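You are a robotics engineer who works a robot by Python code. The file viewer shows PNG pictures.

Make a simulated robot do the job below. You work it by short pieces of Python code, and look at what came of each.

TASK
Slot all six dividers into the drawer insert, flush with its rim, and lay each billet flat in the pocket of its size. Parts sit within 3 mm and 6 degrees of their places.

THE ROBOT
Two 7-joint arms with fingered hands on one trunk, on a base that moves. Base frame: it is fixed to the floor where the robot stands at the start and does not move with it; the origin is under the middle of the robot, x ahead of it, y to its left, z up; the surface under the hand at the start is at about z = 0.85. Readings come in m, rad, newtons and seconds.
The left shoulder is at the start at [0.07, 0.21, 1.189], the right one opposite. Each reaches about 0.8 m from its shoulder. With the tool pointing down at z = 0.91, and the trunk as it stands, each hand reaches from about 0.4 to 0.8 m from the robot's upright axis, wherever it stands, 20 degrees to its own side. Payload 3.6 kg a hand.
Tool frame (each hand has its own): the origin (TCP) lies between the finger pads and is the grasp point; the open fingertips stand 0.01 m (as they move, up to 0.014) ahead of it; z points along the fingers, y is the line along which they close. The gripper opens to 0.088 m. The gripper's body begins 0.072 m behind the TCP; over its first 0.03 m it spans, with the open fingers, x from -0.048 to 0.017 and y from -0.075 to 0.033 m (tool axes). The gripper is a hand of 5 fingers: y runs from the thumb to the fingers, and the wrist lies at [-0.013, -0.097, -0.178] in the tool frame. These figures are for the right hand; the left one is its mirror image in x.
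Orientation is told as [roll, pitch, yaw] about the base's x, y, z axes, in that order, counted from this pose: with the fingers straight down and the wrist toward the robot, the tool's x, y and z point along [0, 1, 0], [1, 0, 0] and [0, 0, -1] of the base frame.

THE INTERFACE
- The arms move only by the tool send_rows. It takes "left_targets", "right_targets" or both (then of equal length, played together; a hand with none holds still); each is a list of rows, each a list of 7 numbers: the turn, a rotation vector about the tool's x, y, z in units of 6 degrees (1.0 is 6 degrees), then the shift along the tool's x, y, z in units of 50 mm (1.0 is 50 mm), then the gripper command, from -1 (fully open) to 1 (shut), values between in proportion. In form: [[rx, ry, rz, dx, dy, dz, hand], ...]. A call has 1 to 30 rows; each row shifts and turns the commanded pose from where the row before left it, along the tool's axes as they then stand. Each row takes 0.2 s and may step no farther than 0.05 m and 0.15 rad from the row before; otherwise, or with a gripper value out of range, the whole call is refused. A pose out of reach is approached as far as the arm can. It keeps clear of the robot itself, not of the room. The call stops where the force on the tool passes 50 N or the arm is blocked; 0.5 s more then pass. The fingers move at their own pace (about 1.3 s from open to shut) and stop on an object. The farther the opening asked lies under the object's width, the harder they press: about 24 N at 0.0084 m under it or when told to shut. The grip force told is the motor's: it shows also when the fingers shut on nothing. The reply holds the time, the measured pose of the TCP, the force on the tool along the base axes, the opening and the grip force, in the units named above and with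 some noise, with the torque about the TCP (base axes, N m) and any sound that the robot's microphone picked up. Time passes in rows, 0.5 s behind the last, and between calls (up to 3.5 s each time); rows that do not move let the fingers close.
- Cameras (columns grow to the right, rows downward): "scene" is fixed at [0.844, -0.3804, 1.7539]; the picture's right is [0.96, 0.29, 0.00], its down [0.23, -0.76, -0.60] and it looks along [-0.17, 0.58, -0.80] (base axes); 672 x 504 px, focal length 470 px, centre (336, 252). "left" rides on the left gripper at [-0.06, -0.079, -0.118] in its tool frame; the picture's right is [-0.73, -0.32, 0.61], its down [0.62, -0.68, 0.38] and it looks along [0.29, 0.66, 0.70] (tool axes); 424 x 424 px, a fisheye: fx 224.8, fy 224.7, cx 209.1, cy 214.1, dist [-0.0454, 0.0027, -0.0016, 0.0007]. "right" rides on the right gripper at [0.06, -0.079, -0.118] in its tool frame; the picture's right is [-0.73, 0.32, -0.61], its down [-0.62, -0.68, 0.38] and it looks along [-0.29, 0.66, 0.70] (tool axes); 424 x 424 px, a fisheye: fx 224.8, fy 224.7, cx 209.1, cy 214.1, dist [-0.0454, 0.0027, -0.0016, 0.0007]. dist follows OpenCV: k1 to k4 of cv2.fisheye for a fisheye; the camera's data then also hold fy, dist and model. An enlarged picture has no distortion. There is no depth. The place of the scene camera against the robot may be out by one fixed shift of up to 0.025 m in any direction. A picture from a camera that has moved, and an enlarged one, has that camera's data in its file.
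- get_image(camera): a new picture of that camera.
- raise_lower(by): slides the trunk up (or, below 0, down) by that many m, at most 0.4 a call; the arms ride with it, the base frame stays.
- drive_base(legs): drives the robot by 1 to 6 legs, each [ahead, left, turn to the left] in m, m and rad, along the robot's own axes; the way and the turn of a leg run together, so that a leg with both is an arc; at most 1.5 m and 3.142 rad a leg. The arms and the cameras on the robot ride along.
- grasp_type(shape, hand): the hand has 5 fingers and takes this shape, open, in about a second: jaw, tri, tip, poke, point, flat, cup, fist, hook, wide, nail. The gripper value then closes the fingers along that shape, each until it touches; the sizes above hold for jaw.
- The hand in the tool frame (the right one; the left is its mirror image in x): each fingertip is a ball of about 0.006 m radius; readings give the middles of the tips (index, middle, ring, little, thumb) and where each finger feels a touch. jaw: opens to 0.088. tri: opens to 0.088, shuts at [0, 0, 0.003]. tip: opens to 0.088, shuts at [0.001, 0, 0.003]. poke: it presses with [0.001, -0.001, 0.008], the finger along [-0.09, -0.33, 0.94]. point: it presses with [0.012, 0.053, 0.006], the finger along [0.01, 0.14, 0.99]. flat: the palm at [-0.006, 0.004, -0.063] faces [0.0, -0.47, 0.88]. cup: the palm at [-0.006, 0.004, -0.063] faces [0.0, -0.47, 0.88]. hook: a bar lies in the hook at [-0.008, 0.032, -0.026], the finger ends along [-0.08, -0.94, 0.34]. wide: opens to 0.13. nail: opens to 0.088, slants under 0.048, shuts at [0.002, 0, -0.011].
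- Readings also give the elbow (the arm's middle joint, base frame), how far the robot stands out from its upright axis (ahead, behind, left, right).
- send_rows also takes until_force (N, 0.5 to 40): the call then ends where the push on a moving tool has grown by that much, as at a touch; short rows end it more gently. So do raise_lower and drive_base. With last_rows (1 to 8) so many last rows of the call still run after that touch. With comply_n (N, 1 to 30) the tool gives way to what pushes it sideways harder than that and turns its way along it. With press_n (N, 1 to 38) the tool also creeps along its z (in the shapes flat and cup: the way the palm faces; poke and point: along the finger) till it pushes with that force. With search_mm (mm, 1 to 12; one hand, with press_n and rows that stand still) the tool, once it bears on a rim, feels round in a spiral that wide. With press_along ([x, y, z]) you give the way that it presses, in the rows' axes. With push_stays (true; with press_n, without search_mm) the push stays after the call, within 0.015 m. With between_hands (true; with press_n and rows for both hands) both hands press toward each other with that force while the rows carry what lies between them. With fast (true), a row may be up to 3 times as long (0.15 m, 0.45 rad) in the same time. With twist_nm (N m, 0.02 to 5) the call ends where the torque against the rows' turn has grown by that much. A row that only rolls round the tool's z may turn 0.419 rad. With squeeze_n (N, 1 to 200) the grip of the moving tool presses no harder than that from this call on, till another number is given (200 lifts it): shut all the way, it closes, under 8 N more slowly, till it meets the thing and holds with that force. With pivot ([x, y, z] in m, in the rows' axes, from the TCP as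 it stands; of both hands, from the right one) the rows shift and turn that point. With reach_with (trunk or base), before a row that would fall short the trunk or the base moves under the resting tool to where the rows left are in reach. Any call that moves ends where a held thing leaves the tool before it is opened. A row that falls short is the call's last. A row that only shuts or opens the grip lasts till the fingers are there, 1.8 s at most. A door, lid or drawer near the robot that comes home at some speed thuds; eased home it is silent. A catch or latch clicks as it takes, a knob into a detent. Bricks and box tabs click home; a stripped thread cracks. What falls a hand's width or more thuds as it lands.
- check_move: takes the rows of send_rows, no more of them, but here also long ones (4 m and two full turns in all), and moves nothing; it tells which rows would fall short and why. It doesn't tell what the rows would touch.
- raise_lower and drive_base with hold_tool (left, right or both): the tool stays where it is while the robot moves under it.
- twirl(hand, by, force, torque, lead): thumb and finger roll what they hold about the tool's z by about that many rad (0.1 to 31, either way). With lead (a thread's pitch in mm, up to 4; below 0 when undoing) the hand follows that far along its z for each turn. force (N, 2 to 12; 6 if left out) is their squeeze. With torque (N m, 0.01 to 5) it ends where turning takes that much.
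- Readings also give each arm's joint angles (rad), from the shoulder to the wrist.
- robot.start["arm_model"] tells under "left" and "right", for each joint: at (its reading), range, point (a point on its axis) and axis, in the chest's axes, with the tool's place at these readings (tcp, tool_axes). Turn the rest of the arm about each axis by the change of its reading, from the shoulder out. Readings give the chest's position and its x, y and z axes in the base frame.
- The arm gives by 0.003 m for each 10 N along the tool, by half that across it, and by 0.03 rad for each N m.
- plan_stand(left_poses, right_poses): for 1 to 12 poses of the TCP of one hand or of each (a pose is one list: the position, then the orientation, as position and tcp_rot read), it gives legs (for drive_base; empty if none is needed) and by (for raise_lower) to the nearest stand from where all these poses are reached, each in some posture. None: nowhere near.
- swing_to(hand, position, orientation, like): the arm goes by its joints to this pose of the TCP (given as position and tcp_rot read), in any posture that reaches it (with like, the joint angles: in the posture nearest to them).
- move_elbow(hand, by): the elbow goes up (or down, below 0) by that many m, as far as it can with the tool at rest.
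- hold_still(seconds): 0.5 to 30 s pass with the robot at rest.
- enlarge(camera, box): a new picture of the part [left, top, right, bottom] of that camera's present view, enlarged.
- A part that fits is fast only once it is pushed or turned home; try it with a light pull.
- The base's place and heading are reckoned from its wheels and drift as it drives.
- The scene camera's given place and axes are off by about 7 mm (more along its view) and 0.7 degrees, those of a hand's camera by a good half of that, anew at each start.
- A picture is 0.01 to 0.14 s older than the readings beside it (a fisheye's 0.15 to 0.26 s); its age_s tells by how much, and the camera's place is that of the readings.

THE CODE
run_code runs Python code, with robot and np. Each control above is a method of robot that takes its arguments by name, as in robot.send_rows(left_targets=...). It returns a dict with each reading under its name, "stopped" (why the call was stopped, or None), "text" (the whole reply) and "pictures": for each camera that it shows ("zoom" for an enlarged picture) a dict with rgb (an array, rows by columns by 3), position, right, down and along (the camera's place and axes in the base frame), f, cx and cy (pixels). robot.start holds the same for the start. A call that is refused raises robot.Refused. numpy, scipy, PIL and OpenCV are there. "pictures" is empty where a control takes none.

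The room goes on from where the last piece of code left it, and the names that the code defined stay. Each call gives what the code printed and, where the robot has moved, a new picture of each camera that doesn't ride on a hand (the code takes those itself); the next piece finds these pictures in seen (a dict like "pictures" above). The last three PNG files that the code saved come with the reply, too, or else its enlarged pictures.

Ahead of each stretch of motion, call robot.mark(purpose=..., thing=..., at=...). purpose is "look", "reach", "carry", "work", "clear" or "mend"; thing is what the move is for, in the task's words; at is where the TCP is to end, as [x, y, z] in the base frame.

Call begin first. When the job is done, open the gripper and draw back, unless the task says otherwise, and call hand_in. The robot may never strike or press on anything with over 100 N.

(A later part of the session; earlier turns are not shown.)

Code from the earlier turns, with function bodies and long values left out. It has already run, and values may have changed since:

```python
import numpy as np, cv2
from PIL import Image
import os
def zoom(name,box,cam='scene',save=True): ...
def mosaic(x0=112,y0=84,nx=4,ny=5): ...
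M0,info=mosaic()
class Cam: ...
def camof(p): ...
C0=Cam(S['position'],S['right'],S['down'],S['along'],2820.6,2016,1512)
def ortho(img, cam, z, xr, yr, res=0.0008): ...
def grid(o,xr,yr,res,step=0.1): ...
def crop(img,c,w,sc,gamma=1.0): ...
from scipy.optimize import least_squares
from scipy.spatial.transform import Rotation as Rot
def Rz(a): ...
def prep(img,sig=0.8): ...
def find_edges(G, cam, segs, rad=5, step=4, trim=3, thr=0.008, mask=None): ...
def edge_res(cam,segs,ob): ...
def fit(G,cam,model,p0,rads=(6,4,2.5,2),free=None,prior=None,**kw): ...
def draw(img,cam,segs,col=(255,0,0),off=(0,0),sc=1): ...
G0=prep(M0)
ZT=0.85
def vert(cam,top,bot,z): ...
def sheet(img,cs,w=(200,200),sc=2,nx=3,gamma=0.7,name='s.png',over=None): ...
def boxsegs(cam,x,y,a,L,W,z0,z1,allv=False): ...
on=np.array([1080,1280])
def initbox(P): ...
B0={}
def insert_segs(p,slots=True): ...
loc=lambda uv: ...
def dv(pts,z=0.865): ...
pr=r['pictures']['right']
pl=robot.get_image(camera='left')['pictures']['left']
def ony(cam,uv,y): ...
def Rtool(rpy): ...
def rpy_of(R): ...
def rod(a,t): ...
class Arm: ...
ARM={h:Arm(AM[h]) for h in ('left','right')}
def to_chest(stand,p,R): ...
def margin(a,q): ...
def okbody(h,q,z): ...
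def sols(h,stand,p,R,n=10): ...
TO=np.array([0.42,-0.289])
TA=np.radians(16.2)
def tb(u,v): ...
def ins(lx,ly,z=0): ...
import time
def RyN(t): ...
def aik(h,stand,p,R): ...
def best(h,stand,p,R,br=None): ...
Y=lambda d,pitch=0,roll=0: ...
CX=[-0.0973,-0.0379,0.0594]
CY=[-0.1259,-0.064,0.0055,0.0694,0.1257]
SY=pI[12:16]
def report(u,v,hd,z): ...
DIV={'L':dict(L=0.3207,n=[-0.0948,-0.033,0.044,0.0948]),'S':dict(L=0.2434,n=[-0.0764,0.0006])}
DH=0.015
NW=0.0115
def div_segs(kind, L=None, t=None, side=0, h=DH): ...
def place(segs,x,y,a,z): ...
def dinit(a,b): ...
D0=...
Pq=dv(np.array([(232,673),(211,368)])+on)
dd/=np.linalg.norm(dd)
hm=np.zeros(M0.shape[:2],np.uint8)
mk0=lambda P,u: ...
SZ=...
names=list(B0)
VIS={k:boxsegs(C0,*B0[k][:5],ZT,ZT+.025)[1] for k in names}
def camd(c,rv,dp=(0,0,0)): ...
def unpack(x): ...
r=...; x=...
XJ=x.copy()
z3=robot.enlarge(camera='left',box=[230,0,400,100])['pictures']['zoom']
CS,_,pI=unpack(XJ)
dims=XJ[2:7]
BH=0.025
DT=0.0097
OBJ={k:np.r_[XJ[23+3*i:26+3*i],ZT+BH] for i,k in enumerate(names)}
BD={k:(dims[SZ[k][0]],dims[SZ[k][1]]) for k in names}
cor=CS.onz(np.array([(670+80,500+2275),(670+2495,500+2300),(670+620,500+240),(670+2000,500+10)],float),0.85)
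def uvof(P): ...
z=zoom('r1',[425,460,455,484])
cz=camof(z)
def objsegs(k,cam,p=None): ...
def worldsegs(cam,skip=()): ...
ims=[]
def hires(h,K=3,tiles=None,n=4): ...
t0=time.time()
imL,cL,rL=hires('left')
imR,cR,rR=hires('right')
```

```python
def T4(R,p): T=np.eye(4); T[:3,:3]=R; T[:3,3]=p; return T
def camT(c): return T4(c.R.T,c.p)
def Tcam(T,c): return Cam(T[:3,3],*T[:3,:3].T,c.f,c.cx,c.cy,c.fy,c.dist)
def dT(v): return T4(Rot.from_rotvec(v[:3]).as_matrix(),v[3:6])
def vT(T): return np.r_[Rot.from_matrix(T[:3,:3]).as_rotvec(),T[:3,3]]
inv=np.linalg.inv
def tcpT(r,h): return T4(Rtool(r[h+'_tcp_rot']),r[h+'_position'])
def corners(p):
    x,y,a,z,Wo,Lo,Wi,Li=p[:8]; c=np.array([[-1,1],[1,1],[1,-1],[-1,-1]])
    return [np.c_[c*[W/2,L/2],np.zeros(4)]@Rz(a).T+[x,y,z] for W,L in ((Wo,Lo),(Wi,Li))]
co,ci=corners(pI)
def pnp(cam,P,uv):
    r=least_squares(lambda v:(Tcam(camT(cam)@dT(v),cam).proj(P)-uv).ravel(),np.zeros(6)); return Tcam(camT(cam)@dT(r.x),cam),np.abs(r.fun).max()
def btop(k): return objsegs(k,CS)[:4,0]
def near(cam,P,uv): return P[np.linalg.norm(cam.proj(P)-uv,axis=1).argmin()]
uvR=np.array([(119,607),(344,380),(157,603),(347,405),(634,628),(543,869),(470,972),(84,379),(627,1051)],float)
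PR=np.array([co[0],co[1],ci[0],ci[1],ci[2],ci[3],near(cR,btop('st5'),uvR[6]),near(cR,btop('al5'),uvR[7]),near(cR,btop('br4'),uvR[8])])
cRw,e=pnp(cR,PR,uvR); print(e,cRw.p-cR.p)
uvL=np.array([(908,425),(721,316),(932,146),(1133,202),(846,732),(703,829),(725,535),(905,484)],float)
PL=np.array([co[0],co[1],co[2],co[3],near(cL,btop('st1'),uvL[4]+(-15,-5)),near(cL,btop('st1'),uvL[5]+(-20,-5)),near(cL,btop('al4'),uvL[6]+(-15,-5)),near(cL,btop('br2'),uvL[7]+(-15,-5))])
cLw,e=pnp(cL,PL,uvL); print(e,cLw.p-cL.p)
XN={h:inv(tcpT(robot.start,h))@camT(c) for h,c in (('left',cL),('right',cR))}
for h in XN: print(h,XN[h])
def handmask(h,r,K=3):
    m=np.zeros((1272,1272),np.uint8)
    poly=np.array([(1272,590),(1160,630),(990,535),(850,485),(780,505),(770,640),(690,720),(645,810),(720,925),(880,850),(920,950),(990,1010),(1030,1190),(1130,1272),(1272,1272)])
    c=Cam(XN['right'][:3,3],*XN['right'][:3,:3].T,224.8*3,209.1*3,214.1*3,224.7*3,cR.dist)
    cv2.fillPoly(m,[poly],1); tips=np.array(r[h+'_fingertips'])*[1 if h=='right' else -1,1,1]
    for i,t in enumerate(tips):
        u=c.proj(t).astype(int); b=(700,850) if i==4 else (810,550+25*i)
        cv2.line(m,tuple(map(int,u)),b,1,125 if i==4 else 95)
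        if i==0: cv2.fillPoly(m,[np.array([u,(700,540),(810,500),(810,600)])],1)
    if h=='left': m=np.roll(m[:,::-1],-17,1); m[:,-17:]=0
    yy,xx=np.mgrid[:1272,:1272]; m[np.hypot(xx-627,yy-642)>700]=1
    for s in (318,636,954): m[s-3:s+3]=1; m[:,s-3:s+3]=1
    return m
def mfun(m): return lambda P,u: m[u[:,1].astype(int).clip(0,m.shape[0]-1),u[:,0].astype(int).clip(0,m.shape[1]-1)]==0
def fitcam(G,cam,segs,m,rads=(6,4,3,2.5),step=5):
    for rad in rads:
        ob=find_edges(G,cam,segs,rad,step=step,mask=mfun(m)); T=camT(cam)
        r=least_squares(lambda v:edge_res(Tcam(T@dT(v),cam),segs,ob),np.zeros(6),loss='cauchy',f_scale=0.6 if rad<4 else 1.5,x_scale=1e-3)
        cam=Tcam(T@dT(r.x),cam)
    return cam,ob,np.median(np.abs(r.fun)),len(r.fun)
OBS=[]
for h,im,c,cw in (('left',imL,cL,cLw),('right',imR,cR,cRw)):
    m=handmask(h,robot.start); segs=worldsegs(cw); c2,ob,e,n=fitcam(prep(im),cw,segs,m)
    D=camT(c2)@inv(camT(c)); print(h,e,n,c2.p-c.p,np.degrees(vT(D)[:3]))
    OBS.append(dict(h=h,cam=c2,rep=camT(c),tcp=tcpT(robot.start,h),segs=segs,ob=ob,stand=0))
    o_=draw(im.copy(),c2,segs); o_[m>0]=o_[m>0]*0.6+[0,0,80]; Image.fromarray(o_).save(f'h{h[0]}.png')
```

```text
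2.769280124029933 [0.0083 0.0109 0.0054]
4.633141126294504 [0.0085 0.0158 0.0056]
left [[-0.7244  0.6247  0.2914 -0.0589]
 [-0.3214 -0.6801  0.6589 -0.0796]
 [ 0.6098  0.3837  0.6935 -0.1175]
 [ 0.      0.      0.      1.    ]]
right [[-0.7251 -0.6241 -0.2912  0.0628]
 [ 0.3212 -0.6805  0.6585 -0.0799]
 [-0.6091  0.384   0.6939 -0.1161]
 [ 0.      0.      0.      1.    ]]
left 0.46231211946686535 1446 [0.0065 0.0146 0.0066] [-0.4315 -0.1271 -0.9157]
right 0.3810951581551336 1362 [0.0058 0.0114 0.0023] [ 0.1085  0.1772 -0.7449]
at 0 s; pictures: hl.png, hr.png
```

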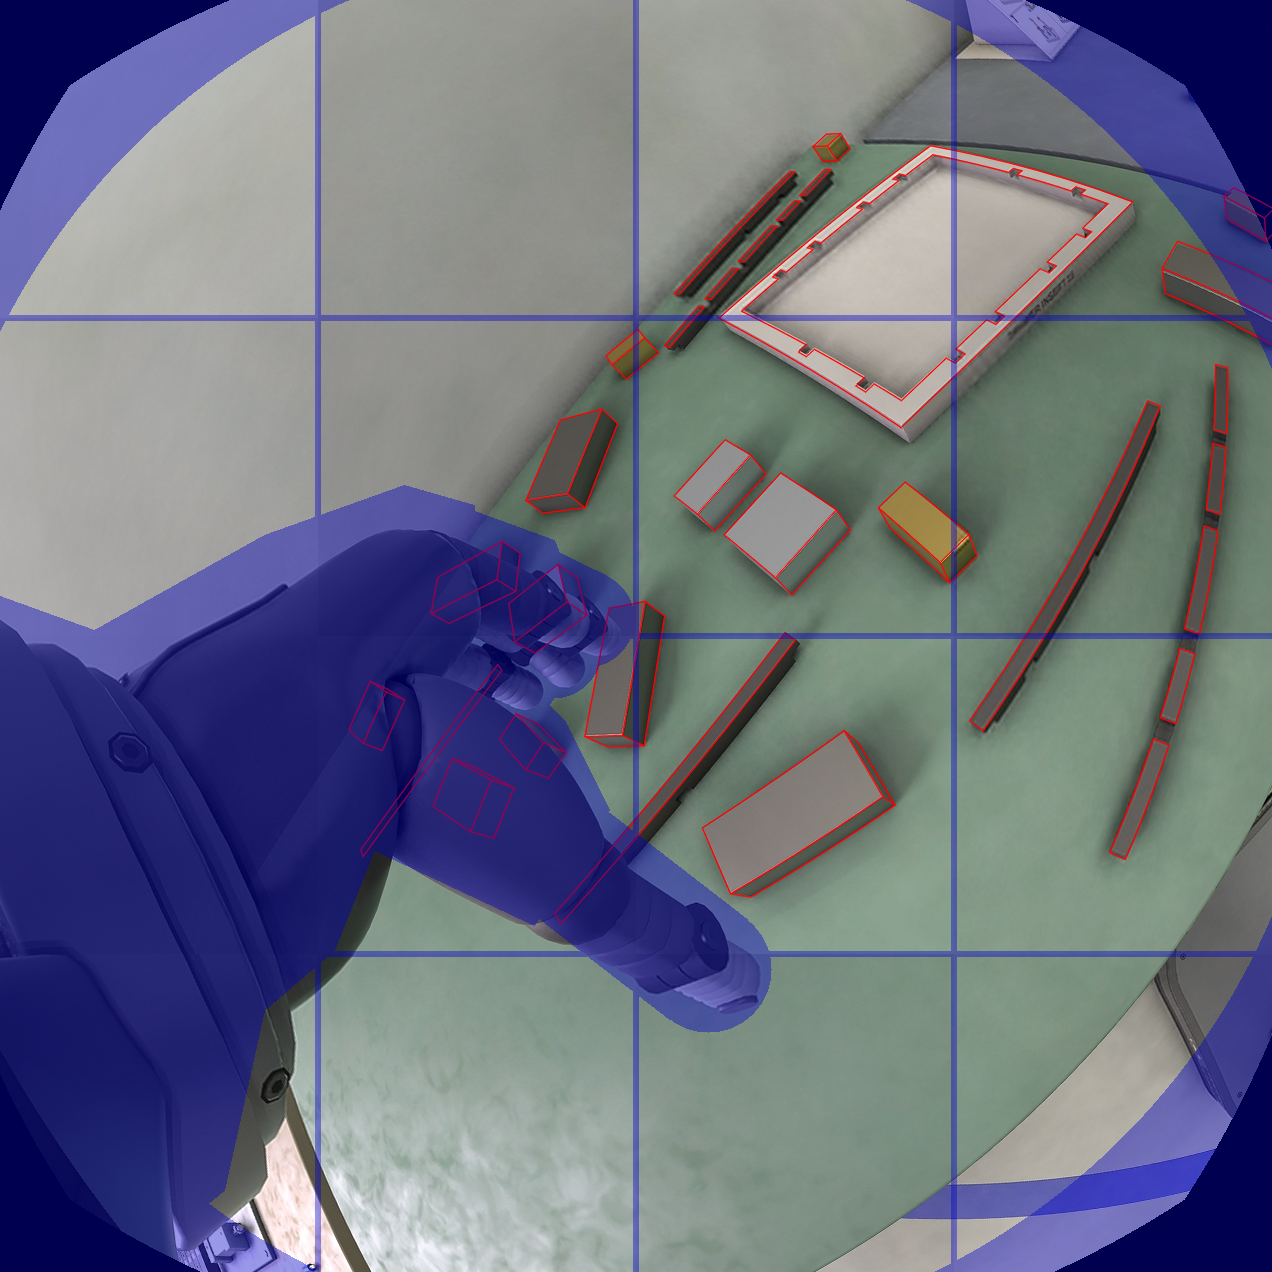

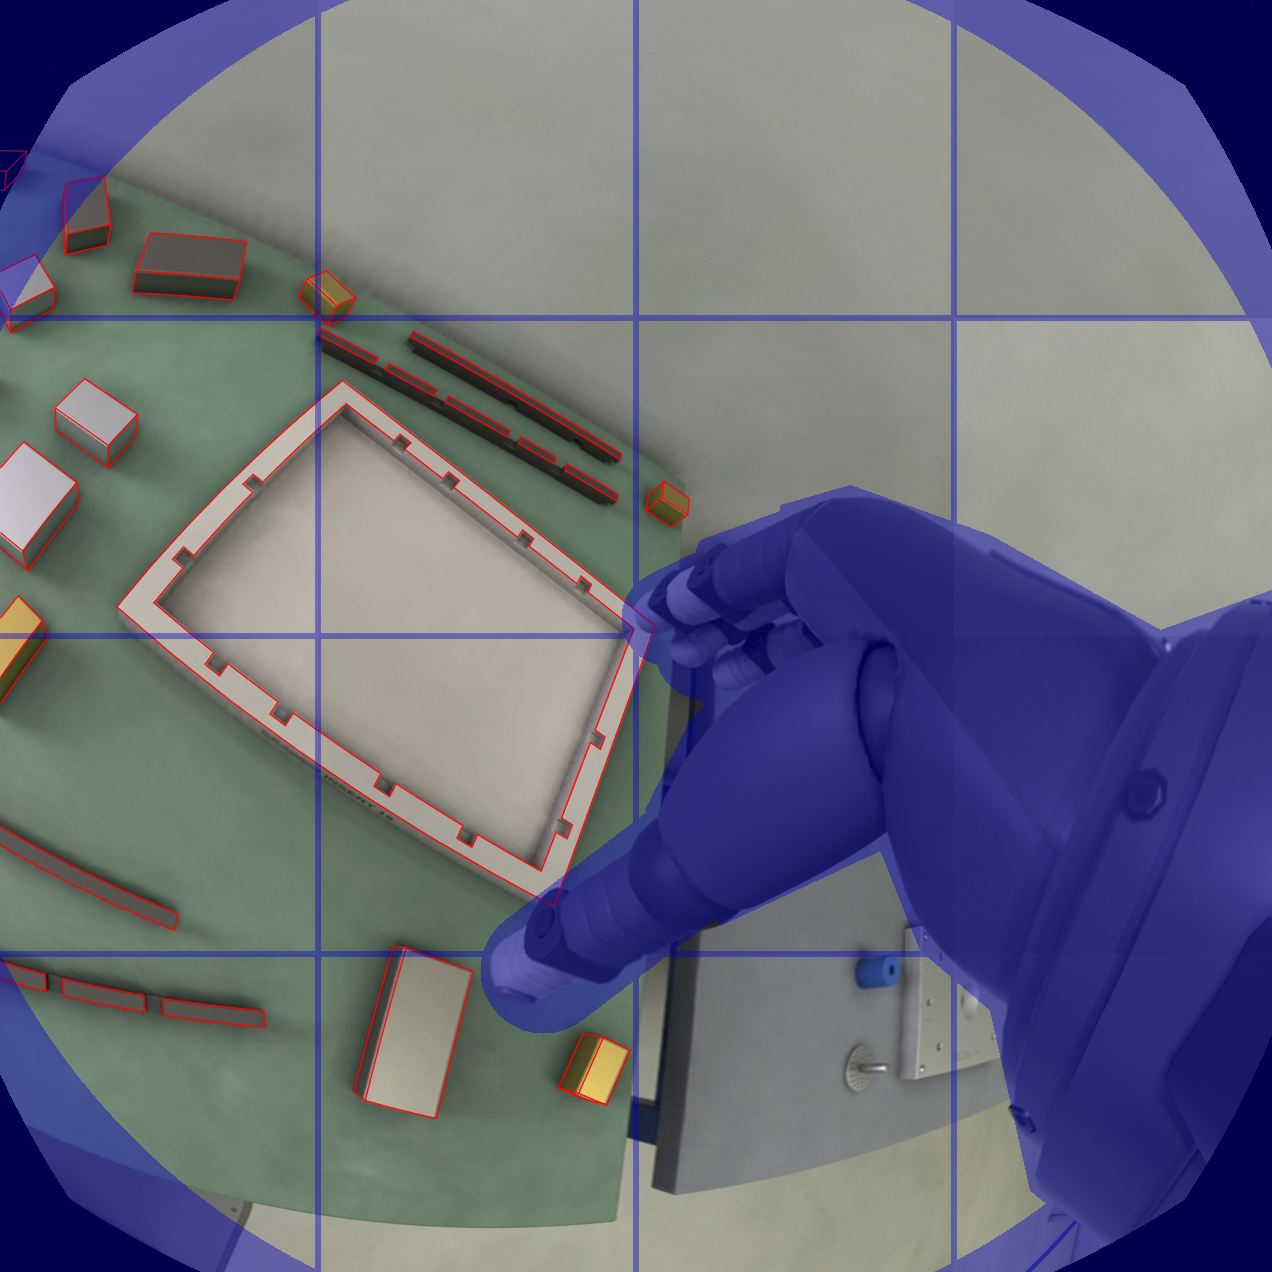

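```python
for i in range(3): p=robot.get_image(camera='right')['pictures']['right']; print(p['position'],p['along'])
def stand_ok(u,v,hd):
    a=np.radians(hd)-TA; Q=Rz(a)[:2,:2]
    col=np.array([[-0.19,-.12],[-0.19,.12],[-0.04,-.12],[-0.04,.12]])@Q.T+[u,v]
    if col[:,0].max()>-0.035: return False
    leg=(np.array([[0.03,0.1],[0.1,0.1],[0.03,0.0],[0.03,1.3]])-[u,v])@Q
    d=np.linalg.norm(np.maximum(np.abs(leg-[0.015,0])-[0.185,0.14],0),axis=1)-0.1
    return d.min()>0.045
stands=[(u,v,hd,z) for u in (-0.32,-0.25,-0.2,-0.15,-0.1,-0.05,0.0) for v in np.arange(0.35,0.86,0.05) for hd in range(-44,92,15) for z in (1.19,) if stand_ok(u,v,hd)]
print(len(stands))
PO={}
for k in OBJ:
    a=np.degrees(OBJ[k][2]); w=lambda t:(t+90)%180-90
    ys=[w(a+90)]+([w(a)] if k[:2] in('al','br') else [])
    if k in BD: ys+=[y+180 for y in ys if y<-30]+[y-180 for y in ys if y>40]
    for y in ys: PO[('g',k,round(y))]=([*OBJ[k][:2],0.868],Y(y))
for y in (3,93,-87):
    for i,cx in enumerate(CX):
        for j,cy in enumerate(CY): PO[('p',i,j,y)]=(ins(cx,cy,0.876),Y(y))
for y in (93,-87):
    for j,sy in enumerate(SY): PO[('s',j,y)]=(ins(0.022,sy,0.866),Y(y))
for y in (3,183):
    for i,sx in enumerate((-0.0764,0)): PO[('l',i,y)]=(ins(sx,0,0.866),Y(y))
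keys=list(PO); t0=time.time()
FE={h:np.array([[best(h,(*tb(u,v),np.radians(hd),z),*PO[k])[0] for k in keys] for (u,v,hd,z) in stands]) for h in ('left','right')}
print(time.time()-t0)
KI={k:i for i,k in enumerate(keys)}; STa=np.array(stands)
def top(h,ks,n=6):
    m=np.min([FE[h][:,KI[k]] for k in ks],0); o=np.argsort(-m)[:n]
    print(h,ks,' | '.join(f"{STa[i,0]:.2f},{STa[i,1]:.2f},{STa[i,2]:.0f}:{m[i]:.2f}" for i in o))
print([k for k in keys if k[0]=='g'])
for h in ('right','left'):
    for i in (0,1): top(h,[('g','L1',16),('l',i,183)]); top(h,[('g','L2',29),('l',i,3)])
    for j in range(4): top(h,[('g','S4',16),('s',j,-87)])
    for k,y in (('S1',16),('S2',16),('S3',14)):
        for j in (1,3): top(h,[('g',k,y),('s',j,93)])
```

```text
[0.4897 0.0557 1.2542] [ 0.6567 -0.2912 -0.6956]
[0.4897 0.0557 1.2542] [ 0.6567 -0.2912 -0.6956]
[0.4897 0.0557 1.2542] [ 0.6567 -0.2912 -0.6956]
525
87.51879334449768
[('g', 'st1', -2), ('g', 'st2', 54), ('g', 'st2', -126), ('g', 'st3', -25), ('g', 'st4', 44), ('g', 'st4', -136), ('g', 'st5', -80), ('g', 'st5', 100), ('g', 'al1', -52), ('g', 'al1', 38), ('g', 'al1', 128), ('g', 'al2', 35), ('g', 'al2', -55), ('g', 'al2', 125), ('g', 'al3', -8), ('g', 'al3', 82), ('g', 'al3', -98), ('g', 'al4', 9), ('g', 'al4', -81), ('g', 'al4', 99), ('g', 'al5', 10), ('g', 'al5', -80), ('g', 'al5', 100), ('g', 'br1', -69), ('g', 'br1', 21), ('g', 'br1', 111), ('g', 'br2', -87), ('g', 'br2', 3), ('g', 'br2', 93), ('g', 'br3', -5), ('g', 'br3', 85), ('g', 'br3', -95), ('g', 'br4', 87), ('g', 'br4', -3), ('g', 'br4', -93), ('g', 'br5', 15), ('g', 'br5', -75), ('g', 'br5', 105), ('g', 'L1', 16), ('g', 'S4', 16), ('g', 'S1', 16), ('g', 'S2', 16), ('g', 'S3', 14), ('g', 'L2', 29)]
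right [('g', 'L1', 16), ('l', 0, 183)] -0.10,0.40,61:0.50 | -0.10,0.45,61:0.48 | -0.15,0.40,76:0.47 | -0.10,0.50,61:0.47 | -0.10,0.55,61:0.46 | -0.15,0.45,76:0.45
right [('g', 'L2', 29), ('l', 0, 3)] -0.25,0.85,46:0.45 | -0.32,0.55,1:0.42 | -0.20,0.85,46:0.41 | -0.25,0.50,-14:0.40 | -0.32,0.50,1:0.39 | -0.32,0.45,1:0.38
right [('g', 'L1', 16), ('l', 1, 183)] -0.10,0.40,61:0.37 | -0.10,0.45,61:0.34 | -0.10,0.50,61:0.30 | -0.15,0.40,76:0.25 | -0.10,0.55,61:0.24 | -0.15,0.35,61:0.23
right [('g', 'L2', 29), ('l', 1, 3)] -0.15,0.85,46:0.30 | -0.05,0.85,31:0.29 | -0.15,0.85,31:0.27 | -0.10,0.85,31:0.26 | -0.32,0.45,16:0.26 | -0.25,0.50,1:0.24
right [('g', 'S4', 16), ('s', 0, -87)] -0.10,0.50,61:0.62 | -0.15,0.40,76:0.58 | -0.10,0.45,61:0.53 | -0.10,0.55,61:0.52 | -0.15,0.40,61:0.52 | -0.10,0.40,61:0.47
right [('g', 'S4', 16), ('s', 1, -87)] -0.15,0.40,76:0.58 | -0.10,0.50,61:0.57 | -0.10,0.55,61:0.52 | -0.10,0.45,61:0.47 | -0.15,0.40,61:0.44 | -0.15,0.45,76:0.42
right [('g', 'S4', 16), ('s', 2, -87)] -0.15,0.40,76:0.55 | -0.10,0.55,61:0.52 | -0.10,0.50,61:0.43 | -0.15,0.45,76:0.42 | -0.15,0.45,61:0.40 | -0.10,0.45,61:0.36
right [('g', 'S4', 16), ('s', 3, -87)] -0.15,0.40,76:0.51 | -0.10,0.55,61:0.44 | -0.15,0.45,76:0.42 | -0.10,0.50,61:0.37 | -0.15,0.45,61:0.36 | -0.15,0.40,61:0.30
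right [('g', 'S1', 16), ('s', 1, 93)] -0.20,0.40,16:0.22 | -0.25,0.35,31:0.19 | -0.20,0.35,31:0.17 | -0.20,0.45,16:0.17 | -0.25,0.40,31:0.17 | -0.20,0.40,31:0.14
right [('g', 'S1', 16), ('s', 3, 93)] -0.20,0.35,31:0.17 | -0.32,0.40,61:0.14 | -0.20,0.40,31:0.14 | -0.25,0.40,31:0.10 | -0.25,0.35,46:0.09 | -0.20,0.35,46:0.08
right [('g', 'S2', 16), ('s', 1, 93)] -0.32,0.35,61:0.34 | -0.25,0.40,46:0.31 | -0.25,0.45,46:0.29 | -0.32,0.35,76:0.28 | -0.20,0.40,46:0.27 | -0.20,0.50,31:0.27
right [('g', 'S2', 16), ('s', 3, 93)] -0.25,0.45,91:0.32 | -0.25,0.40,46:0.31 | -0.25,0.45,46:0.29 | -0.32,0.35,91:0.29 | -0.25,0.50,46:0.29 | -0.32,0.35,76:0.28
right [('g', 'S3', 14), ('s', 1, 93)] -0.15,0.55,61:0.36 | -0.10,0.60,46:0.35 | -0.15,0.50,76:0.33 | -0.10,0.55,61:0.33 | -0.10,0.60,61:0.28 | -0.10,0.50,61:0.27
right [('g', 'S3', 14), ('s', 3, 93)] -0.15,0.65,46:0.42 | -0.20,0.55,76:0.42 | -0.15,0.45,91:0.41 | -0.15,0.60,61:0.37 | -0.15,0.65,61:0.37 | -0.15,0.55,61:0.37
left [('g', 'L1', 16), ('l', 0, 183)] -0.15,0.45,-44:0.15 | -0.10,0.50,-29:0.14 | -0.15,0.40,-44:0.13 | -0.15,0.50,-44:0.12 | -0.15,0.45,-29:0.08 | -0.15,0.55,-44:0.05
left [('g', 'L2', 29), ('l', 0, 3)] -0.25,0.60,-14:0.17 | -0.32,0.35,16:0.15 | -0.20,0.65,-29:0.14 | -0.20,0.60,-29:0.14 | -0.25,0.55,-14:0.14 | -0.15,0.70,-44:0.14
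left [('g', 'L1', 16), ('l', 1, 183)] -0.15,0.40,-44:-0.00 | -0.15,0.45,-44:-0.02 | -0.20,0.40,-44:-0.13 | -0.15,0.50,-44:-0.13 | -0.10,0.50,-29:-0.20 | -0.20,0.45,-44:-0.25
left [('g', 'L2', 29), ('l', 1, 3)] -0.20,0.60,-29:0.14 | -0.15,0.70,-44:0.14 | -0.15,0.65,-44:0.13 | -0.15,0.65,-29:0.11 | -0.20,0.70,-44:0.09 | -0.25,0.60,-29:0.08
left [('g', 'S4', 16), ('s', 0, -87)] -0.15,0.40,-44:0.34 | -0.05,0.70,16:-1.00 | -0.05,0.70,31:-1.00 | -0.05,0.75,1:-1.00 | -0.05,0.75,16:-1.00 | -0.05,0.75,31:-1.00
left [('g', 'S4', 16), ('s', 1, -87)] -0.15,0.40,-44:0.34 | -0.05,0.70,16:-1.00 | -0.05,0.70,31:-1.00 | -0.05,0.75,1:-1.00 | -0.05,0.75,16:-1.00 | -0.05,0.75,31:-1.00
left [('g', 'S4', 16), ('s', 2, -87)] -0.15,0.40,-44:0.34 | -0.05,0.70,16:-1.00 | -0.05,0.70,31:-1.00 | -0.05,0.75,1:-1.00 | -0.05,0.75,16:-1.00 | -0.05,0.75,31:-1.00
left [('g', 'S4', 16), ('s', 3, -87)] -0.15,0.40,-44:0.34 | -0.05,0.70,16:-1.00 | -0.05,0.70,31:-1.00 | -0.05,0.75,1:-1.00 | -0.05,0.75,16:-1.00 | -0.05,0.75,31:-1.00
left [('g', 'S1', 16), ('s', 1, 93)] -0.32,0.35,-44:-1.00 | -0.32,0.35,-29:-1.00 | -0.32,0.35,-14:-1.00 | -0.32,0.35,1:-1.00 | -0.32,0.35,16:-1.00 | -0.32,0.35,31:-1.00
left [('g', 'S1', 16), ('s', 3, 93)] -0.32,0.35,-44:-1.00 | -0.32,0.35,-29:-1.00 | -0.32,0.35,-14:-1.00 | -0.32,0.35,1:-1.00 | -0.32,0.35,16:-1.00 | -0.32,0.35,31:-1.00
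left [('g', 'S2', 16), ('s', 1, 93)] -0.25,0.35,-44:0.35 | -0.20,0.40,-44:0.25 | -0.25,0.40,-44:0.22 | -0.20,0.45,-44:0.17 | -0.15,0.45,-44:0.15 | -0.15,0.40,-44:0.14
left [('g', 'S2', 16), ('s', 3, 93)] -0.25,0.40,-44:0.46 | -0.25,0.35,-44:0.46 | -0.32,0.35,-44:0.38 | -0.20,0.40,-44:0.35 | -0.25,0.45,-44:0.35 | -0.25,0.35,-29:0.33
left [('g', 'S3', 14), ('s', 1, 93)] -0.20,0.45,-44:0.17 | -0.15,0.45,-44:0.15 | -0.15,0.40,-44:0.14 | -0.15,0.50,-44:0.08 | -0.20,0.40,-29:0.05 | -0.15,0.45,-29:-0.00
left [('g', 'S3', 14), ('s', 3, 93)] -0.20,0.50,-44:0.33 | -0.20,0.45,-44:0.28 | -0.15,0.40,-44:0.24 | -0.15,0.45,-44:0.23 | -0.15,0.55,-44:0.23 | -0.15,0.50,-44:0.22
at 0 s; pictures: none, as the robot has not moved
```

```python
def rep2(u,v,hd,z=1.19,hs=('right',)):
    st=(*tb(u,v),np.radians(hd),z); print('STAND',u,v,hd,z,np.round(st[:2],3),stand_ok(u,v,hd))
    for h in hs:
        m={k:best(h,st,*PO[k])[0] for k in keys}
        print('  g:',' '.join(f"{k[1]}@{k[2]}({m[k]:.2f})" for k in keys if k[0]=='g' and m[k]>0.08))
        print('  miss:',[n for n in OBJ if max(m[k] for k in keys if k[:2]==('g',n))<=0.08])
        for y in (3,93,-87): print('    place',y,[[round(float(m[('p',i,j,y)]),1) for j in range(5)] for i in range(3)])
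        print('   ',{k:round(float(m[k]),2) for k in keys if k[0] in 'sl'})
for a in [(-0.1,0.42,61),(-0.1,0.5,61),(-0.1,0.6,55),(-0.2,0.4,31),(-0.22,0.42,46),(-0.22,0.55,61)]: rep2(*a)
```

```text
STAND -0.1 0.42 61 1.19 [0.207 0.086] True
  g: st1@-2(0.13) st2@54(0.37) st4@44(0.70) st5@100(0.16) al1@38(0.44) al3@-8(0.17) al3@82(0.80) al4@99(0.30) al5@10(0.09) al5@100(0.58) br1@21(0.27) br1@111(0.78) br2@-87(0.09) br3@-5(0.41) br3@85(0.46) br5@15(0.44) L1@16(0.84) S4@16(0.83) S2@16(0.16)
  miss: ['st3', 'al2', 'br4', 'S1', 'S3', 'L2']
    place 3 [[0.0, -1.0, -1.0, -1.0, -1.0], [0.2, 0.0, -1.0, -1.0, 0.1], [0.4, 0.4, 0.3, 0.3, 0.4]]
    place 93 [[0.4, 0.3, 0.2, 0.2, 0.1], [0.5, 0.4, 0.4, 0.4, 0.4], [0.5, 0.6, 0.6, 0.7, 0.7]]
    place -87 [[0.1, 0.1, 0.1, 0.2, 0.2], [0.3, 0.3, 0.3, 0.3, 0.2], [0.6, 0.5, 0.4, 0.3, 0.3]]
    {('s', 0, 93): 0.52, ('s', 1, 93): 0.52, ('s', 2, 93): 0.61, ('s', 3, 93): 0.6, ('s', 0, -87): 0.5, ('s', 1, -87): 0.42, ('s', 2, -87): 0.31, ('s', 3, -87): 0.24, ('l', 0, 3): -1.0, ('l', 1, 3): 0.13, ('l', 0, 183): 0.5, ('l', 1, 183): 0.36}
STAND -0.1 0.5 61 1.19 [0.184 0.163] True
  g: st1@-2(0.11) st2@54(0.37) st4@44(0.75) st5@100(0.30) al1@38(0.38) al1@128(0.62) al3@-8(0.14) al3@82(0.81) al4@99(0.22) al5@10(0.23) al5@100(0.52) br1@21(0.25) br1@111(0.79) br3@-5(0.48) br3@85(0.41) br4@-93(0.23) L1@16(0.80) S4@16(0.70) S2@16(0.09) S3@14(0.27)
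  miss: ['st3', 'al2', 'br2', 'br5', 'S1', 'L2']
    place 3 [[0.3, 0.1, -1.0, -1.0, -1.0], [0.4, 0.2, 0.1, 0.1, 0.0], [0.5, 0.5, 0.4, 0.4, 0.4]]
    place 93 [[0.4, 0.4, 0.4, 0.3, 0.2], [0.4, 0.5, 0.4, 0.4, 0.4], [0.3, 0.4, 0.6, 0.6, 0.7]]
    place -87 [[0.2, 0.1, 0.1, 0.2, 0.2], [0.4, 0.3, 0.3, 0.4, 0.3], [0.6, 0.6, 0.6, 0.5, 0.4]]
    {('s', 0, 93): 0.45, ('s', 1, 93): 0.55, ('s', 2, 93): 0.55, ('s', 3, 93): 0.6, ('s', 0, -87): 0.62, ('s', 1, -87): 0.57, ('s', 2, -87): 0.43, ('s', 3, -87): 0.37, ('l', 0, 3): 0.03, ('l', 1, 3): 0.25, ('l', 0, 183): 0.47, ('l', 1, 183): 0.3}
STAND -0.1 0.6 55 1.19 [0.157 0.259] True
  g: st2@54(0.26) st3@-25(0.25) st4@44(0.82) st5@100(0.21) al1@38(0.37) al1@128(0.66) al3@-8(0.17) al3@82(0.83) al4@-81(0.11) al4@99(0.27) al5@10(0.21) al5@-80(0.11) al5@100(0.58) br1@21(0.19) br1@111(0.79) br3@-5(0.54) br4@-3(0.19) br4@-93(0.53) L1@16(0.86) S4@16(0.21) S3@14(0.32)
  miss: ['st1', 'al2', 'br2', 'br5', 'S1', 'S2', 'L2']
    place 3 [[0.5, 0.4, 0.2, 0.0, -1.0], [0.5, 0.4, 0.3, 0.2, 0.2], [0.6, 0.6, 0.5, 0.5, 0.5]]
    place 93 [[0.3, 0.4, 0.5, 0.4, 0.4], [0.2, 0.4, 0.5, 0.5, 0.5], [-1.0, 0.1, 0.3, 0.5, 0.6]]
    place -87 [[0.5, 0.3, 0.2, 0.2, 0.2], [0.6, 0.5, 0.5, 0.4, 0.3], [0.6, 0.7, 0.6, 0.5, 0.5]]
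    {('s', 0, 93): 0.12, ('s', 1, 93): 0.33, ('s', 2, 93): 0.55, ('s', 3, 93): 0.66, ('s', 0, -87): 0.63, ('s', 1, -87): 0.64, ('s', 2, -87): 0.54, ('s', 3, -87): 0.45, ('l', 0, 3): 0.26, ('l', 1, 3): 0.48, ('l', 0, 183): 0.41, ('l', 1, 183): 0.15}
STAND -0.2 0.4 31 1.19 [0.116 0.039] True
  g: st2@54(0.23) st5@100(0.23) al4@9(0.30) al4@99(0.74) al5@10(0.40) al5@100(0.37) br2@3(0.18) br2@93(0.65) br4@87(0.47) br4@-93(0.17) S1@16(0.14)
  miss: ['st1', 'st3', 'st4', 'al1', 'al2', 'al3', 'br1', 'br3', 'br5', 'L1', 'S4', 'S2', 'S3', 'L2']
    place 3 [[0.3, 0.2, 0.2, 0.2, 0.2], [0.4, 0.3, 0.3, 0.3, 0.3], [0.6, 0.5, 0.5, 0.4, 0.5]]
    place 93 [[0.6, 0.7, 0.7, 0.8, 0.8], [0.5, 0.6, 0.7, 0.7, 0.7], [0.3, 0.4, 0.5, 0.4, 0.3]]
    place -87 [[0.1, -0.0, -0.0, -0.0, -0.0], [0.1, 0.0, -0.0, -0.0, -0.0], [0.3, 0.3, 0.1, -1.0, -1.0]]
    {('s', 0, 93): 0.49, ('s', 1, 93): 0.54, ('s', 2, 93): 0.61, ('s', 3, 93): 0.63, ('s', 0, -87): 0.19, ('s', 1, -87): 0.15, ('s', 2, -87): 0.12, ('s', 3, -87): -0.15, ('l', 0, 3): 0.25, ('l', 1, 3): 0.39, ('l', 0, 183): 0.0, ('l', 1, 183): -1.0}
STAND -0.22 0.42 46 1.19 [0.092 0.053] True
  g: st1@-2(0.16) st2@54(0.65) st5@100(0.28) al4@9(0.23) al4@99(0.79) al5@10(0.35) al5@100(0.70) br2@3(0.09) br2@93(0.47) br4@87(0.45) br4@-3(0.12) br4@-93(0.18) S2@16(0.27)
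  miss: ['st3', 'st4', 'al1', 'al2', 'al3', 'br1', 'br3', 'br5', 'L1', 'S4', 'S1', 'S3', 'L2']
    place 3 [[0.3, 0.2, 0.3, 0.2, 0.2], [0.5, 0.5, 0.4, 0.3, 0.3], [0.8, 0.6, 0.5, 0.5, 0.4]]
    place 93 [[0.7, 0.7, 0.7, 0.7, 0.7], [0.6, 0.7, 0.6, 0.7, 0.7], [0.2, 0.4, 0.4, 0.5, 0.5]]
    place -87 [[0.3, 0.2, 0.1, 0.0, 0.0], [0.4, 0.3, 0.2, 0.1, 0.1], [0.5, 0.4, 0.3, 0.1, -1.0]]
    {('s', 0, 93): 0.41, ('s', 1, 93): 0.52, ('s', 2, 93): 0.59, ('s', 3, 93): 0.63, ('s', 0, -87): 0.42, ('s', 1, -87): 0.36, ('s', 2, -87): 0.31, ('s', 3, -87): 0.23, ('l', 0, 3): 0.35, ('l', 1, 3): 0.39, ('l', 0, 183): 0.02, ('l', 1, 183): -0.25}
STAND -0.22 0.55 61 1.19 [0.055 0.178] True
  g: st2@54(0.63) st4@44(0.09) st5@-80(0.15) st5@100(0.39) al1@38(0.55) al3@-8(0.29) al3@82(0.65) al4@9(0.33) al4@-81(0.15) al4@99(0.67) al5@10(0.33) al5@-80(0.33) al5@100(0.70) br1@21(0.35) br1@111(0.66) br2@-87(0.22) br2@93(0.30) br4@87(0.13) br4@-3(0.22) br4@-93(0.57) S2@16(0.12)
  miss: ['st1', 'st3', 'al2', 'br3', 'br5', 'L1', 'S4', 'S1', 'S3', 'L2']
    place 3 [[0.5, 0.5, 0.4, 0.3, 0.3], [0.6, 0.6, 0.5, 0.5, 0.5], [0.7, 0.6, 0.7, 0.7, 0.8]]
    place 93 [[0.3, 0.4, 0.5, 0.5, 0.6], [0.1, 0.3, 0.5, 0.6, 0.7], [-1.0, -1.0, -1.0, 0.2, 0.3]]
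    place -87 [[0.6, 0.6, 0.6, 0.5, 0.4], [0.6, 0.6, 0.6, 0.5, 0.5], [0.5, 0.5, 0.5, 0.5, 0.4]]
    {('s', 0, 93): -1.0, ('s', 1, 93): 0.13, ('s', 2, 93): 0.37, ('s', 3, 93): 0.48, ('s', 0, -87): 0.59, ('s', 1, -87): 0.58, ('s', 2, -87): 0.54, ('s', 3, -87): 0.51, ('l', 0, 3): 0.46, ('l', 1, 3): 0.56, ('l', 0, 183): 0.11, ('l', 1, 183): -0.39}
at 0 s; pictures: none, as the robot has not moved
```

```python
from scipy.spatial.transform import Slerp
def rows_from(T0,Ts,gs):
    rows=[]; T=T0
    for Tn,g in zip(Ts,gs):
        d=inv(T)@Tn; rows.append([*(Rot.from_matrix(d[:3,:3]).as_rotvec()/np.radians(6)),*(d[:3,3]/0.05),float(np.clip(g,-1,1))]); T=Tn
    return [[float(v) for v in r] for r in rows]
def P_(p,yaw,pitch=0,roll=0): return T4(Y(yaw,pitch,roll),p)
def standT(u,v,hd,z=1.1886): return T4(Rz(np.radians(hd)),[*tb(u,v),z-1.1886])
CUR={h:tcpT(robot.start,h) for h in ('left','right')}
def chk(Ts,h='right',base=None):
    r=robot.check_move(**{h+'_targets':rows_from(CUR[h],Ts,[0]*len(Ts))}); return r['text'].split('\n'+h+' fingertips')[0]
def seq_opt(ks,us,vs,hds,zs,n=6,br=0):
    out=[]
    for u in us:
      for v in vs:
        for hd in hds:
          if not stand_ok(u,v,hd): continue
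          for z in zs:
            st=(*tb(u,v),np.radians(hd),z); m=[]
            for k in ks:
                m.append(best('right',st,*PO[k],br=br)[0])
                if m[-1]<0: break
            out.append((min(m),u,v,hd,z,np.round(m,2)))
    out.sort(key=lambda t:-t[0])
    for o_ in out[:n]: print(np.round(o_[:5],2),o_[5])
for k in ('S1','S2','S3'):
    kk=[q for q in keys if q[:2]==('g',k)][0]; PO[kk]=(np.r_[OBJ[k][:2]+0.022*np.array([np.cos(OBJ[k][2]),np.sin(OBJ[k][2])]),0.862],PO[kk][1])
for j,sy in enumerate(SY): PO[('s',j,-87)]=(ins(-0.022,sy,0.866),Y(-87))
A_=[('l',1,3),('g','L1',16),('l',0,183),('g','S4',16),('s',0,-87),('g','S3',14),('s',3,93)]
seq_opt(A_,(-0.13,-0.1,-0.08),(0.45,0.5,0.55,0.6),(45,50,55,60,65),(1.13,1.19,1.25,1.31),br=slice(None))
print()
seq_opt(A_,(-0.13,-0.1,-0.08),(0.45,0.5,0.55,0.6),(45,50,55,60,65),(1.13,1.19,1.25,1.31),br=0)
print()
B_=[('g','S1',16),('g','S2',16),('s',1,93),('s',2,93),('g','st1',-2),('g','st5',100),('g','br4',87),('g','br2',93),('p',2,0,93)]
seq_opt(B_,(-0.26,-0.23,-0.2,-0.17),(0.32,0.36,0.4,0.45,0.5),(25,30,35,40,45,50),(1.13,1.19,1.25,1.31),br=0)
```

```text
[ 0.39 -0.1   0.5  65.    1.25] [0.39 0.86 0.59 0.54 0.57 0.39 0.71]
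[ 0.37 -0.08  0.55 55.    1.25] [0.42 0.96 0.54 0.49 0.6  0.37 0.78]
[ 0.36 -0.08  0.55 50.    1.25] [0.42 0.95 0.47 0.45 0.57 0.36 0.86]
[ 0.35 -0.13  0.5  65.    1.19] [0.35 0.8  0.44 0.46 0.55 0.35 0.6 ]
[ 0.35 -0.1   0.55 50.    1.19] [0.35 0.87 0.39 0.46 0.55 0.35 0.76]
[ 0.33 -0.1   0.55 55.    1.19] [0.35 0.9  0.42 0.5  0.55 0.33 0.68]

[ 0.33 -0.13  0.5  65.    1.19] [0.35 0.49 0.33 0.46 0.55 0.35 0.33]
[ 0.31 -0.1   0.55 55.    1.19] [0.35 0.57 0.31 0.5  0.55 0.33 0.31]
[ 0.29 -0.08  0.6  55.    1.19] [0.43 0.53 0.33 0.45 0.6  0.29 0.29]
[ 0.29 -0.1   0.55 50.    1.19] [0.35 0.87 0.29 0.46 0.55 0.35 0.3 ]
[ 0.29 -0.08  0.55 55.    1.19] [0.3  0.51 0.37 0.66 0.48 0.32 0.29]
[ 0.29 -0.1   0.55 60.    1.19] [0.36 0.48 0.33 0.52 0.55 0.31 0.29]

[ 0.14 -0.2   0.4  45.    1.31] [0.22 0.29 0.56 0.65 0.14 0.24 0.16 0.72 0.15]
[ 0.14 -0.2   0.36 50.    1.31] [0.19 0.28 0.63 0.72 0.14 0.25 0.2  0.72 0.4 ]
[ 0.13 -0.2   0.4  50.    1.31] [0.22 0.3  0.58 0.65 0.13 0.25 0.13 0.66 0.22]
[ 0.12 -0.17  0.4  50.    1.31] [0.23 0.27 0.65 0.72 0.12 0.31 0.21 0.57 0.39]
[ 0.11 -0.17  0.45 45.    1.31] [0.24 0.26 0.54 0.63 0.11 0.25 0.11 0.56 0.15]
[ 0.1  -0.17  0.45 50.    1.31] [0.2  0.23 0.53 0.63 0.11 0.33 0.1  0.51 0.18]
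at 0 s; pictures: none, as the robot has not moved
```

```python
def seqT(items):
    # items: (standT, pos, yaw)
    return [inv(s)@P_(p,y) for s,p,y in items]
up=lambda p,d: np.array(p,float)+[0,0,d]
I4=np.eye(4)
for zA in (1.19,1.23):
    A=standT(-0.1,0.55,55,zA)
    g2=[0.389,0.13,0.86]; pl2=ins(0,0,0.864); g1=PO[('g','L1',16)][0]; pl1=ins(-0.0764,0,0.864)
    it=[(I4,up(g2,.06),29),(I4,g2,29),(I4,up(g2,.08),29),(I4,[0.45,-0.15,0.95],-10),(A,up(pl2,.05),3),(A,pl2,3),(A,up(pl2,.05),3),(A,up(g1,.05),16),(A,g1,16),(A,up(g1,.06),16),
        (A,up((g1+pl1)/2,.06),100),(A,up(pl1,.05),183),(A,pl1,183),(A,up(pl1,.05),183),(A,up((g1+pl1)/2,.06),100),(A,up(PO[('g','S4',16)][0],.05),16),(A,PO[('g','S4',16)][0],16),(A,up(PO[('g','S4',16)][0],.05),16),(A,up(PO[('s',0,-87)][0],.05),-87),(A,PO[('s',0,-87)][0],-87)]
    print(chk(seqT(it)))
    it=it[:5]+[(A,up(PO[('s',0,-87)][0],.05),-87),(A,up(PO[('s',0,-87)][0],.07)+[0.05,0.3,0],-20),(A,up(PO[('g','S3',14)][0],.07),14),(A,PO[('g','S3',14)][0],14),(A,up(PO[('g','S3',14)][0],.07),14),(A,up(PO[('s',3,93)][0],.05),93),(A,PO[('s',3,93)][0],93)]
    print(chk(seqT(it)))
```

```text
right hand would fall short: row 5, 6, 7, 8, 11, 12, 13, 14, 15, 16, 17 (row 5: joint 4 at its end (1 is at the shoulder); short by 0.388 m and 0.576 rad; another posture of the arm reaches the last pose; with reach_with the robot looks for a place from which the rows are in reach)
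right hand would fall short: row 5, 6, 7, 8, 11 (row 5: joint 4 at its end (1 is at the shoulder); short by 0.388 m and 0.576 rad; another posture of the arm reaches the last pose; with reach_with the robot looks for a place from which the rows are in reach)
right hand would fall short: row 5, 6, 7, 11, 12, 13, 14, 15, 16, 17 (row 5: joint 4 at its end (1 is at the shoulder); short by 0.384 m and 0.559 rad; another posture of the arm reaches the last pose; with reach_with the robot looks for a place from which the rows are in reach)
right hand would fall short: row 5, 6, 7, 8, 11 (row 5: joint 4 at its end (1 is at the shoulder); short by 0.384 m and 0.559 rad; another posture of the arm reaches the last pose; with reach_with the robot looks for a place from which the rows are in reach)
at 0 s; pictures: scene
```

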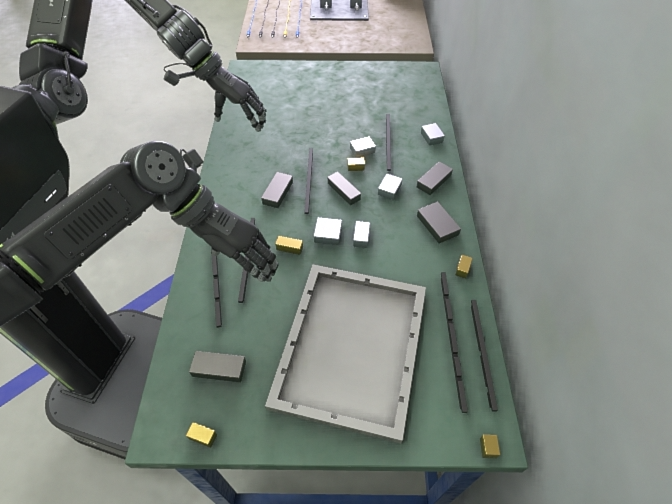

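```python
def show(h,T,brs=(0,1,2,3),z=1.1886):
    r=aik(h,(0.003,0.002,0,z),T[:3,3],T[:3,:3])
    if r is None: print('far'); return
    Q,m,el=r
    s=' '.join(''.join('#' if v>0.25 else '+' if v>0.1 else '.' if v>0 else ' ' for v in m[b][::2])+'|' for b in brs)
    i=m[0].argmax(); print(s,np.round(T[:3,3],2),np.round(Q[0,i],1))
A=standT(-0.1,0.55,55,1.19)
it=[(I4,CUR['right'][:3,3],0),(I4,up(g2,.06),29),(I4,g2,29),(I4,[0.45,-0.15,0.95],-10),(I4,[0.38,-0.4,0.93],-30),(A,up(pl2,.05),3),(A,pl2,3),(A,g1,16),
        (A,up((g1+pl1)/2,.06),60),(A,up((g1+pl1)/2,.06),100),(A,up((g1+pl1*3)/4,.06),140),(A,up(pl1,.05),183),(A,pl1,183),(A,PO[('g','S4',16)][0],16),(A,PO[('s',0,-87)][0],-87),(A,PO[('g','S3',14)][0],14),(A,PO[('s',3,93)][0],93)]
for T in seqT(it): show('right',T,(0,1))
Q,m,el=aik('right',(0.003,0.002,0,1.1886),CUR['right'][:3,3],CUR['right'][:3,:3]); print(np.abs(Q[0]-ARM['right'].q0).sum(1).argmin()/2, np.round(el[::6],2))
for T in seqT(it): show('right',T,(2,3))
```

```text
.+##++          |                     .+##++          | [ 0.57 -0.01  1.14] [ 2.3  0.2 -2.2  1.6  1.7 -1.   1.3]
                    .++###+.        |                     .++###+.        | [0.39 0.13 0.92] [ 1.8 -0.  -2.1  2.   0.9 -1.   1.8]
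                     .++##++.       |                      .++##++.       | [0.39 0.13 0.86] [ 1.6 -0.1 -2.1  1.9  0.7 -1.1  1.9]
                       .++          |                        .++          | [ 0.45 -0.15  0.95] [ 2.   0.7 -2.3  2.3  0.8 -1.2  2. ]
            .++..          +.       |             .++..          +.       | [ 0.38 -0.4   0.93] [ 2.  -0.2  2.3  2.4 -0.6 -0.9 -2. ]
           ++####+           +.     |            ++####+.          +.     | [ 0.2  -0.57  0.91] [ 2.   0.5  2.   2.2 -0.8 -1.1 -2.2]
          .++####.          .++     |           .++#####+         .++     | [ 0.2  -0.57  0.86] [ 2.   0.6  2.2  2.2 -0.7 -1.  -2.3]
    ..+++######++..   .   +#####+   |      .+++######++..   .   +#++.     | [ 0.38 -0.69  0.87] [-0.5  1.2  0.5  1.3  1.  -0.8  0.4]
             .+###+         .++     |              .+###+         .++     | [ 0.26 -0.6   0.92] [ 2.5  0.8  2.   1.7 -1.7 -1.  -2.5]
               .++#+                |                .++#+                | [ 0.26 -0.6   0.92] [ 2.7  1.   2.1  1.4 -2.5 -1.1 -2.5]
                                    |                ..+++                | [ 0.21 -0.56  0.92] [ 2.6  0.9  2.1  1.5 -2.8 -1.2 -3. ]
           .++#.                    |            .++#####+                | [ 0.15 -0.51  0.91] [ 2.1  0.5  2.1  1.8 -2.6 -1.1  2.4]
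           .+##+    .               |            .+######+.               | [ 0.15 -0.51  0.86] [ 1.9  0.6  2.2  1.8 -2.5 -1.1  2.3]
+++++#########+.       +############|      .+#######+.                .+++| [ 0.4  -0.75  0.87] [ 1.4  0.7  2.   0.8 -1.1 -0.9 -1.2]
      ######## +.++.                |       #+++...+#####.                | [ 0.11 -0.61  0.86] [ 1.3  0.2  1.9  2.  -1.4 -0.8  0.3]
....                  .+#+++..      | ....                  .+#+++..      | [ 0.67 -0.16  0.86] [ 1.6  0.2 -2.2  1.   1.2 -1.1  1.8]
              +++##+.      .++      |               ++###+.      .++      | [ 0.29 -0.53  0.86] [ 2.6  1.   2.2  1.7 -2.3 -0.8 -2.6]
15.0 [[ 0.33 -0.09 -0.12]
 [ 0.28 -0.01 -0.09]
 [ 0.23  0.05 -0.03]
 [ 0.2   0.06  0.07]
 [ 0.18  0.03  0.16]
 [ 0.2  -0.04  0.23]
 [ 0.23 -0.13  0.25]
 [ 0.28 -0.22  0.23]
 [ 0.32 -0.27  0.16]
 [ 0.36 -0.29  0.07]
 [ 0.37 -0.25 -0.03]
 [ 0.36 -0.18 -0.09]]
                                    |                                     | [ 0.57 -0.01  1.14] [ 2.3  0.2 -2.2  1.6  1.7 -1.   1.3]
                                    |                                     | [0.39 0.13 0.92] [ 1.8 -0.  -2.1  2.   0.9 -1.   1.8]
                                    |                                     | [0.39 0.13 0.86] [ 1.6 -0.1 -2.1  1.9  0.7 -1.1  1.9]
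                       ..           |                        ..           | [ 0.45 -0.15  0.95] [ 2.   0.7 -2.3  2.3  0.8 -1.2  2. ]
                    ++++++++        |                      +++++++        | [ 0.38 -0.4   0.93] [ 2.  -0.2  2.3  2.4 -0.6 -0.9 -2. ]
               .++ .####+++..       |                .+++.  .#+++..       | [ 0.2  -0.57  0.91] [ 2.   0.5  2.   2.2 -0.8 -1.1 -2.2]
              .+#. +#####++..       |               .+##+.   .+++..       | [ 0.2  -0.57  0.86] [ 2.   0.6  2.2  2.2 -0.7 -1.  -2.3]
                .+########.   ..    |                 .+########.   .     | [ 0.38 -0.69  0.87] [-0.5  1.2  0.5  1.3  1.  -0.8  0.4]
             .+++####. +#####++     |              .+++############++     | [ 0.26 -0.6   0.92] [ 2.5  0.8  2.   1.7 -1.7 -1.  -2.5]
               .++#+   .##+.        |                .++########+.        | [ 0.26 -0.6   0.92] [ 2.7  1.   2.1  1.4 -2.5 -1.1 -2.5]
                      +..           |                ..++++++..           | [ 0.21 -0.56  0.92] [ 2.6  0.9  2.1  1.5 -2.8 -1.2 -3. ]
               .    .++             |                .++###++             | [ 0.15 -0.51  0.91] [ 2.1  0.5  2.1  1.8 -2.6 -1.1  2.4]
               +    .++.            |                ++#####+.            | [ 0.15 -0.51  0.86] [ 1.9  0.6  2.2  1.8 -2.5 -1.1  2.3]
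                                    |                                     | [ 0.4  -0.75  0.87] [ 1.4  0.7  2.   0.8 -1.1 -0.9 -1.2]
               +.++++#++            |               .++#####++            | [ 0.11 -0.61  0.86] [ 1.3  0.2  1.9  2.  -1.4 -0.8  0.3]
                                    |                                     | [ 0.67 -0.16  0.86] [ 1.6  0.2 -2.2  1.   1.2 -1.1  1.8]
               ++###+  +####++      |                ++###########++      | [ 0.29 -0.53  0.86] [ 2.6  1.   2.2  1.7 -2.3 -0.8 -2.6]
at 0 s; pictures: none, as the robot has not moved
```

```python
def nat(h,stand,p,R):
    r=aik(h,stand,p,R)
    if r is None: return np.array([-1.,-1.]),None
    Q,m,el=r; m=np.where(Q[:2,:,2]<0.4,m[:2],-1); i=m.argmax(1)
    return m.max(1),Q[[0,1],i]
stands=[(u,v,hd,z) for u in (-0.32,-0.25,-0.2,-0.15,-0.1,-0.05,0.0) for v in np.arange(0.35,0.86,0.05) for hd in range(-44,77,15) for z in (1.13,1.21,1.29,1.37) if stand_ok(u,v,hd)]
STa=np.array(stands); print(len(stands),os.cpu_count())
import multiprocessing as mp
def _w(s):
    u,v,hd,z=s; return [[nat(h,(*tb(u,v),np.radians(hd),z),*PO[k])[0] for k in keys] for h in ('left','right')]
t0=time.time()
FEa=[]
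for s in stands[:900]: FEa.append(_w(s))
print(time.time()-t0)
```

```text
1932 2
103.57646131515503
at 0 s; pictures: none, as the robot has not moved
```

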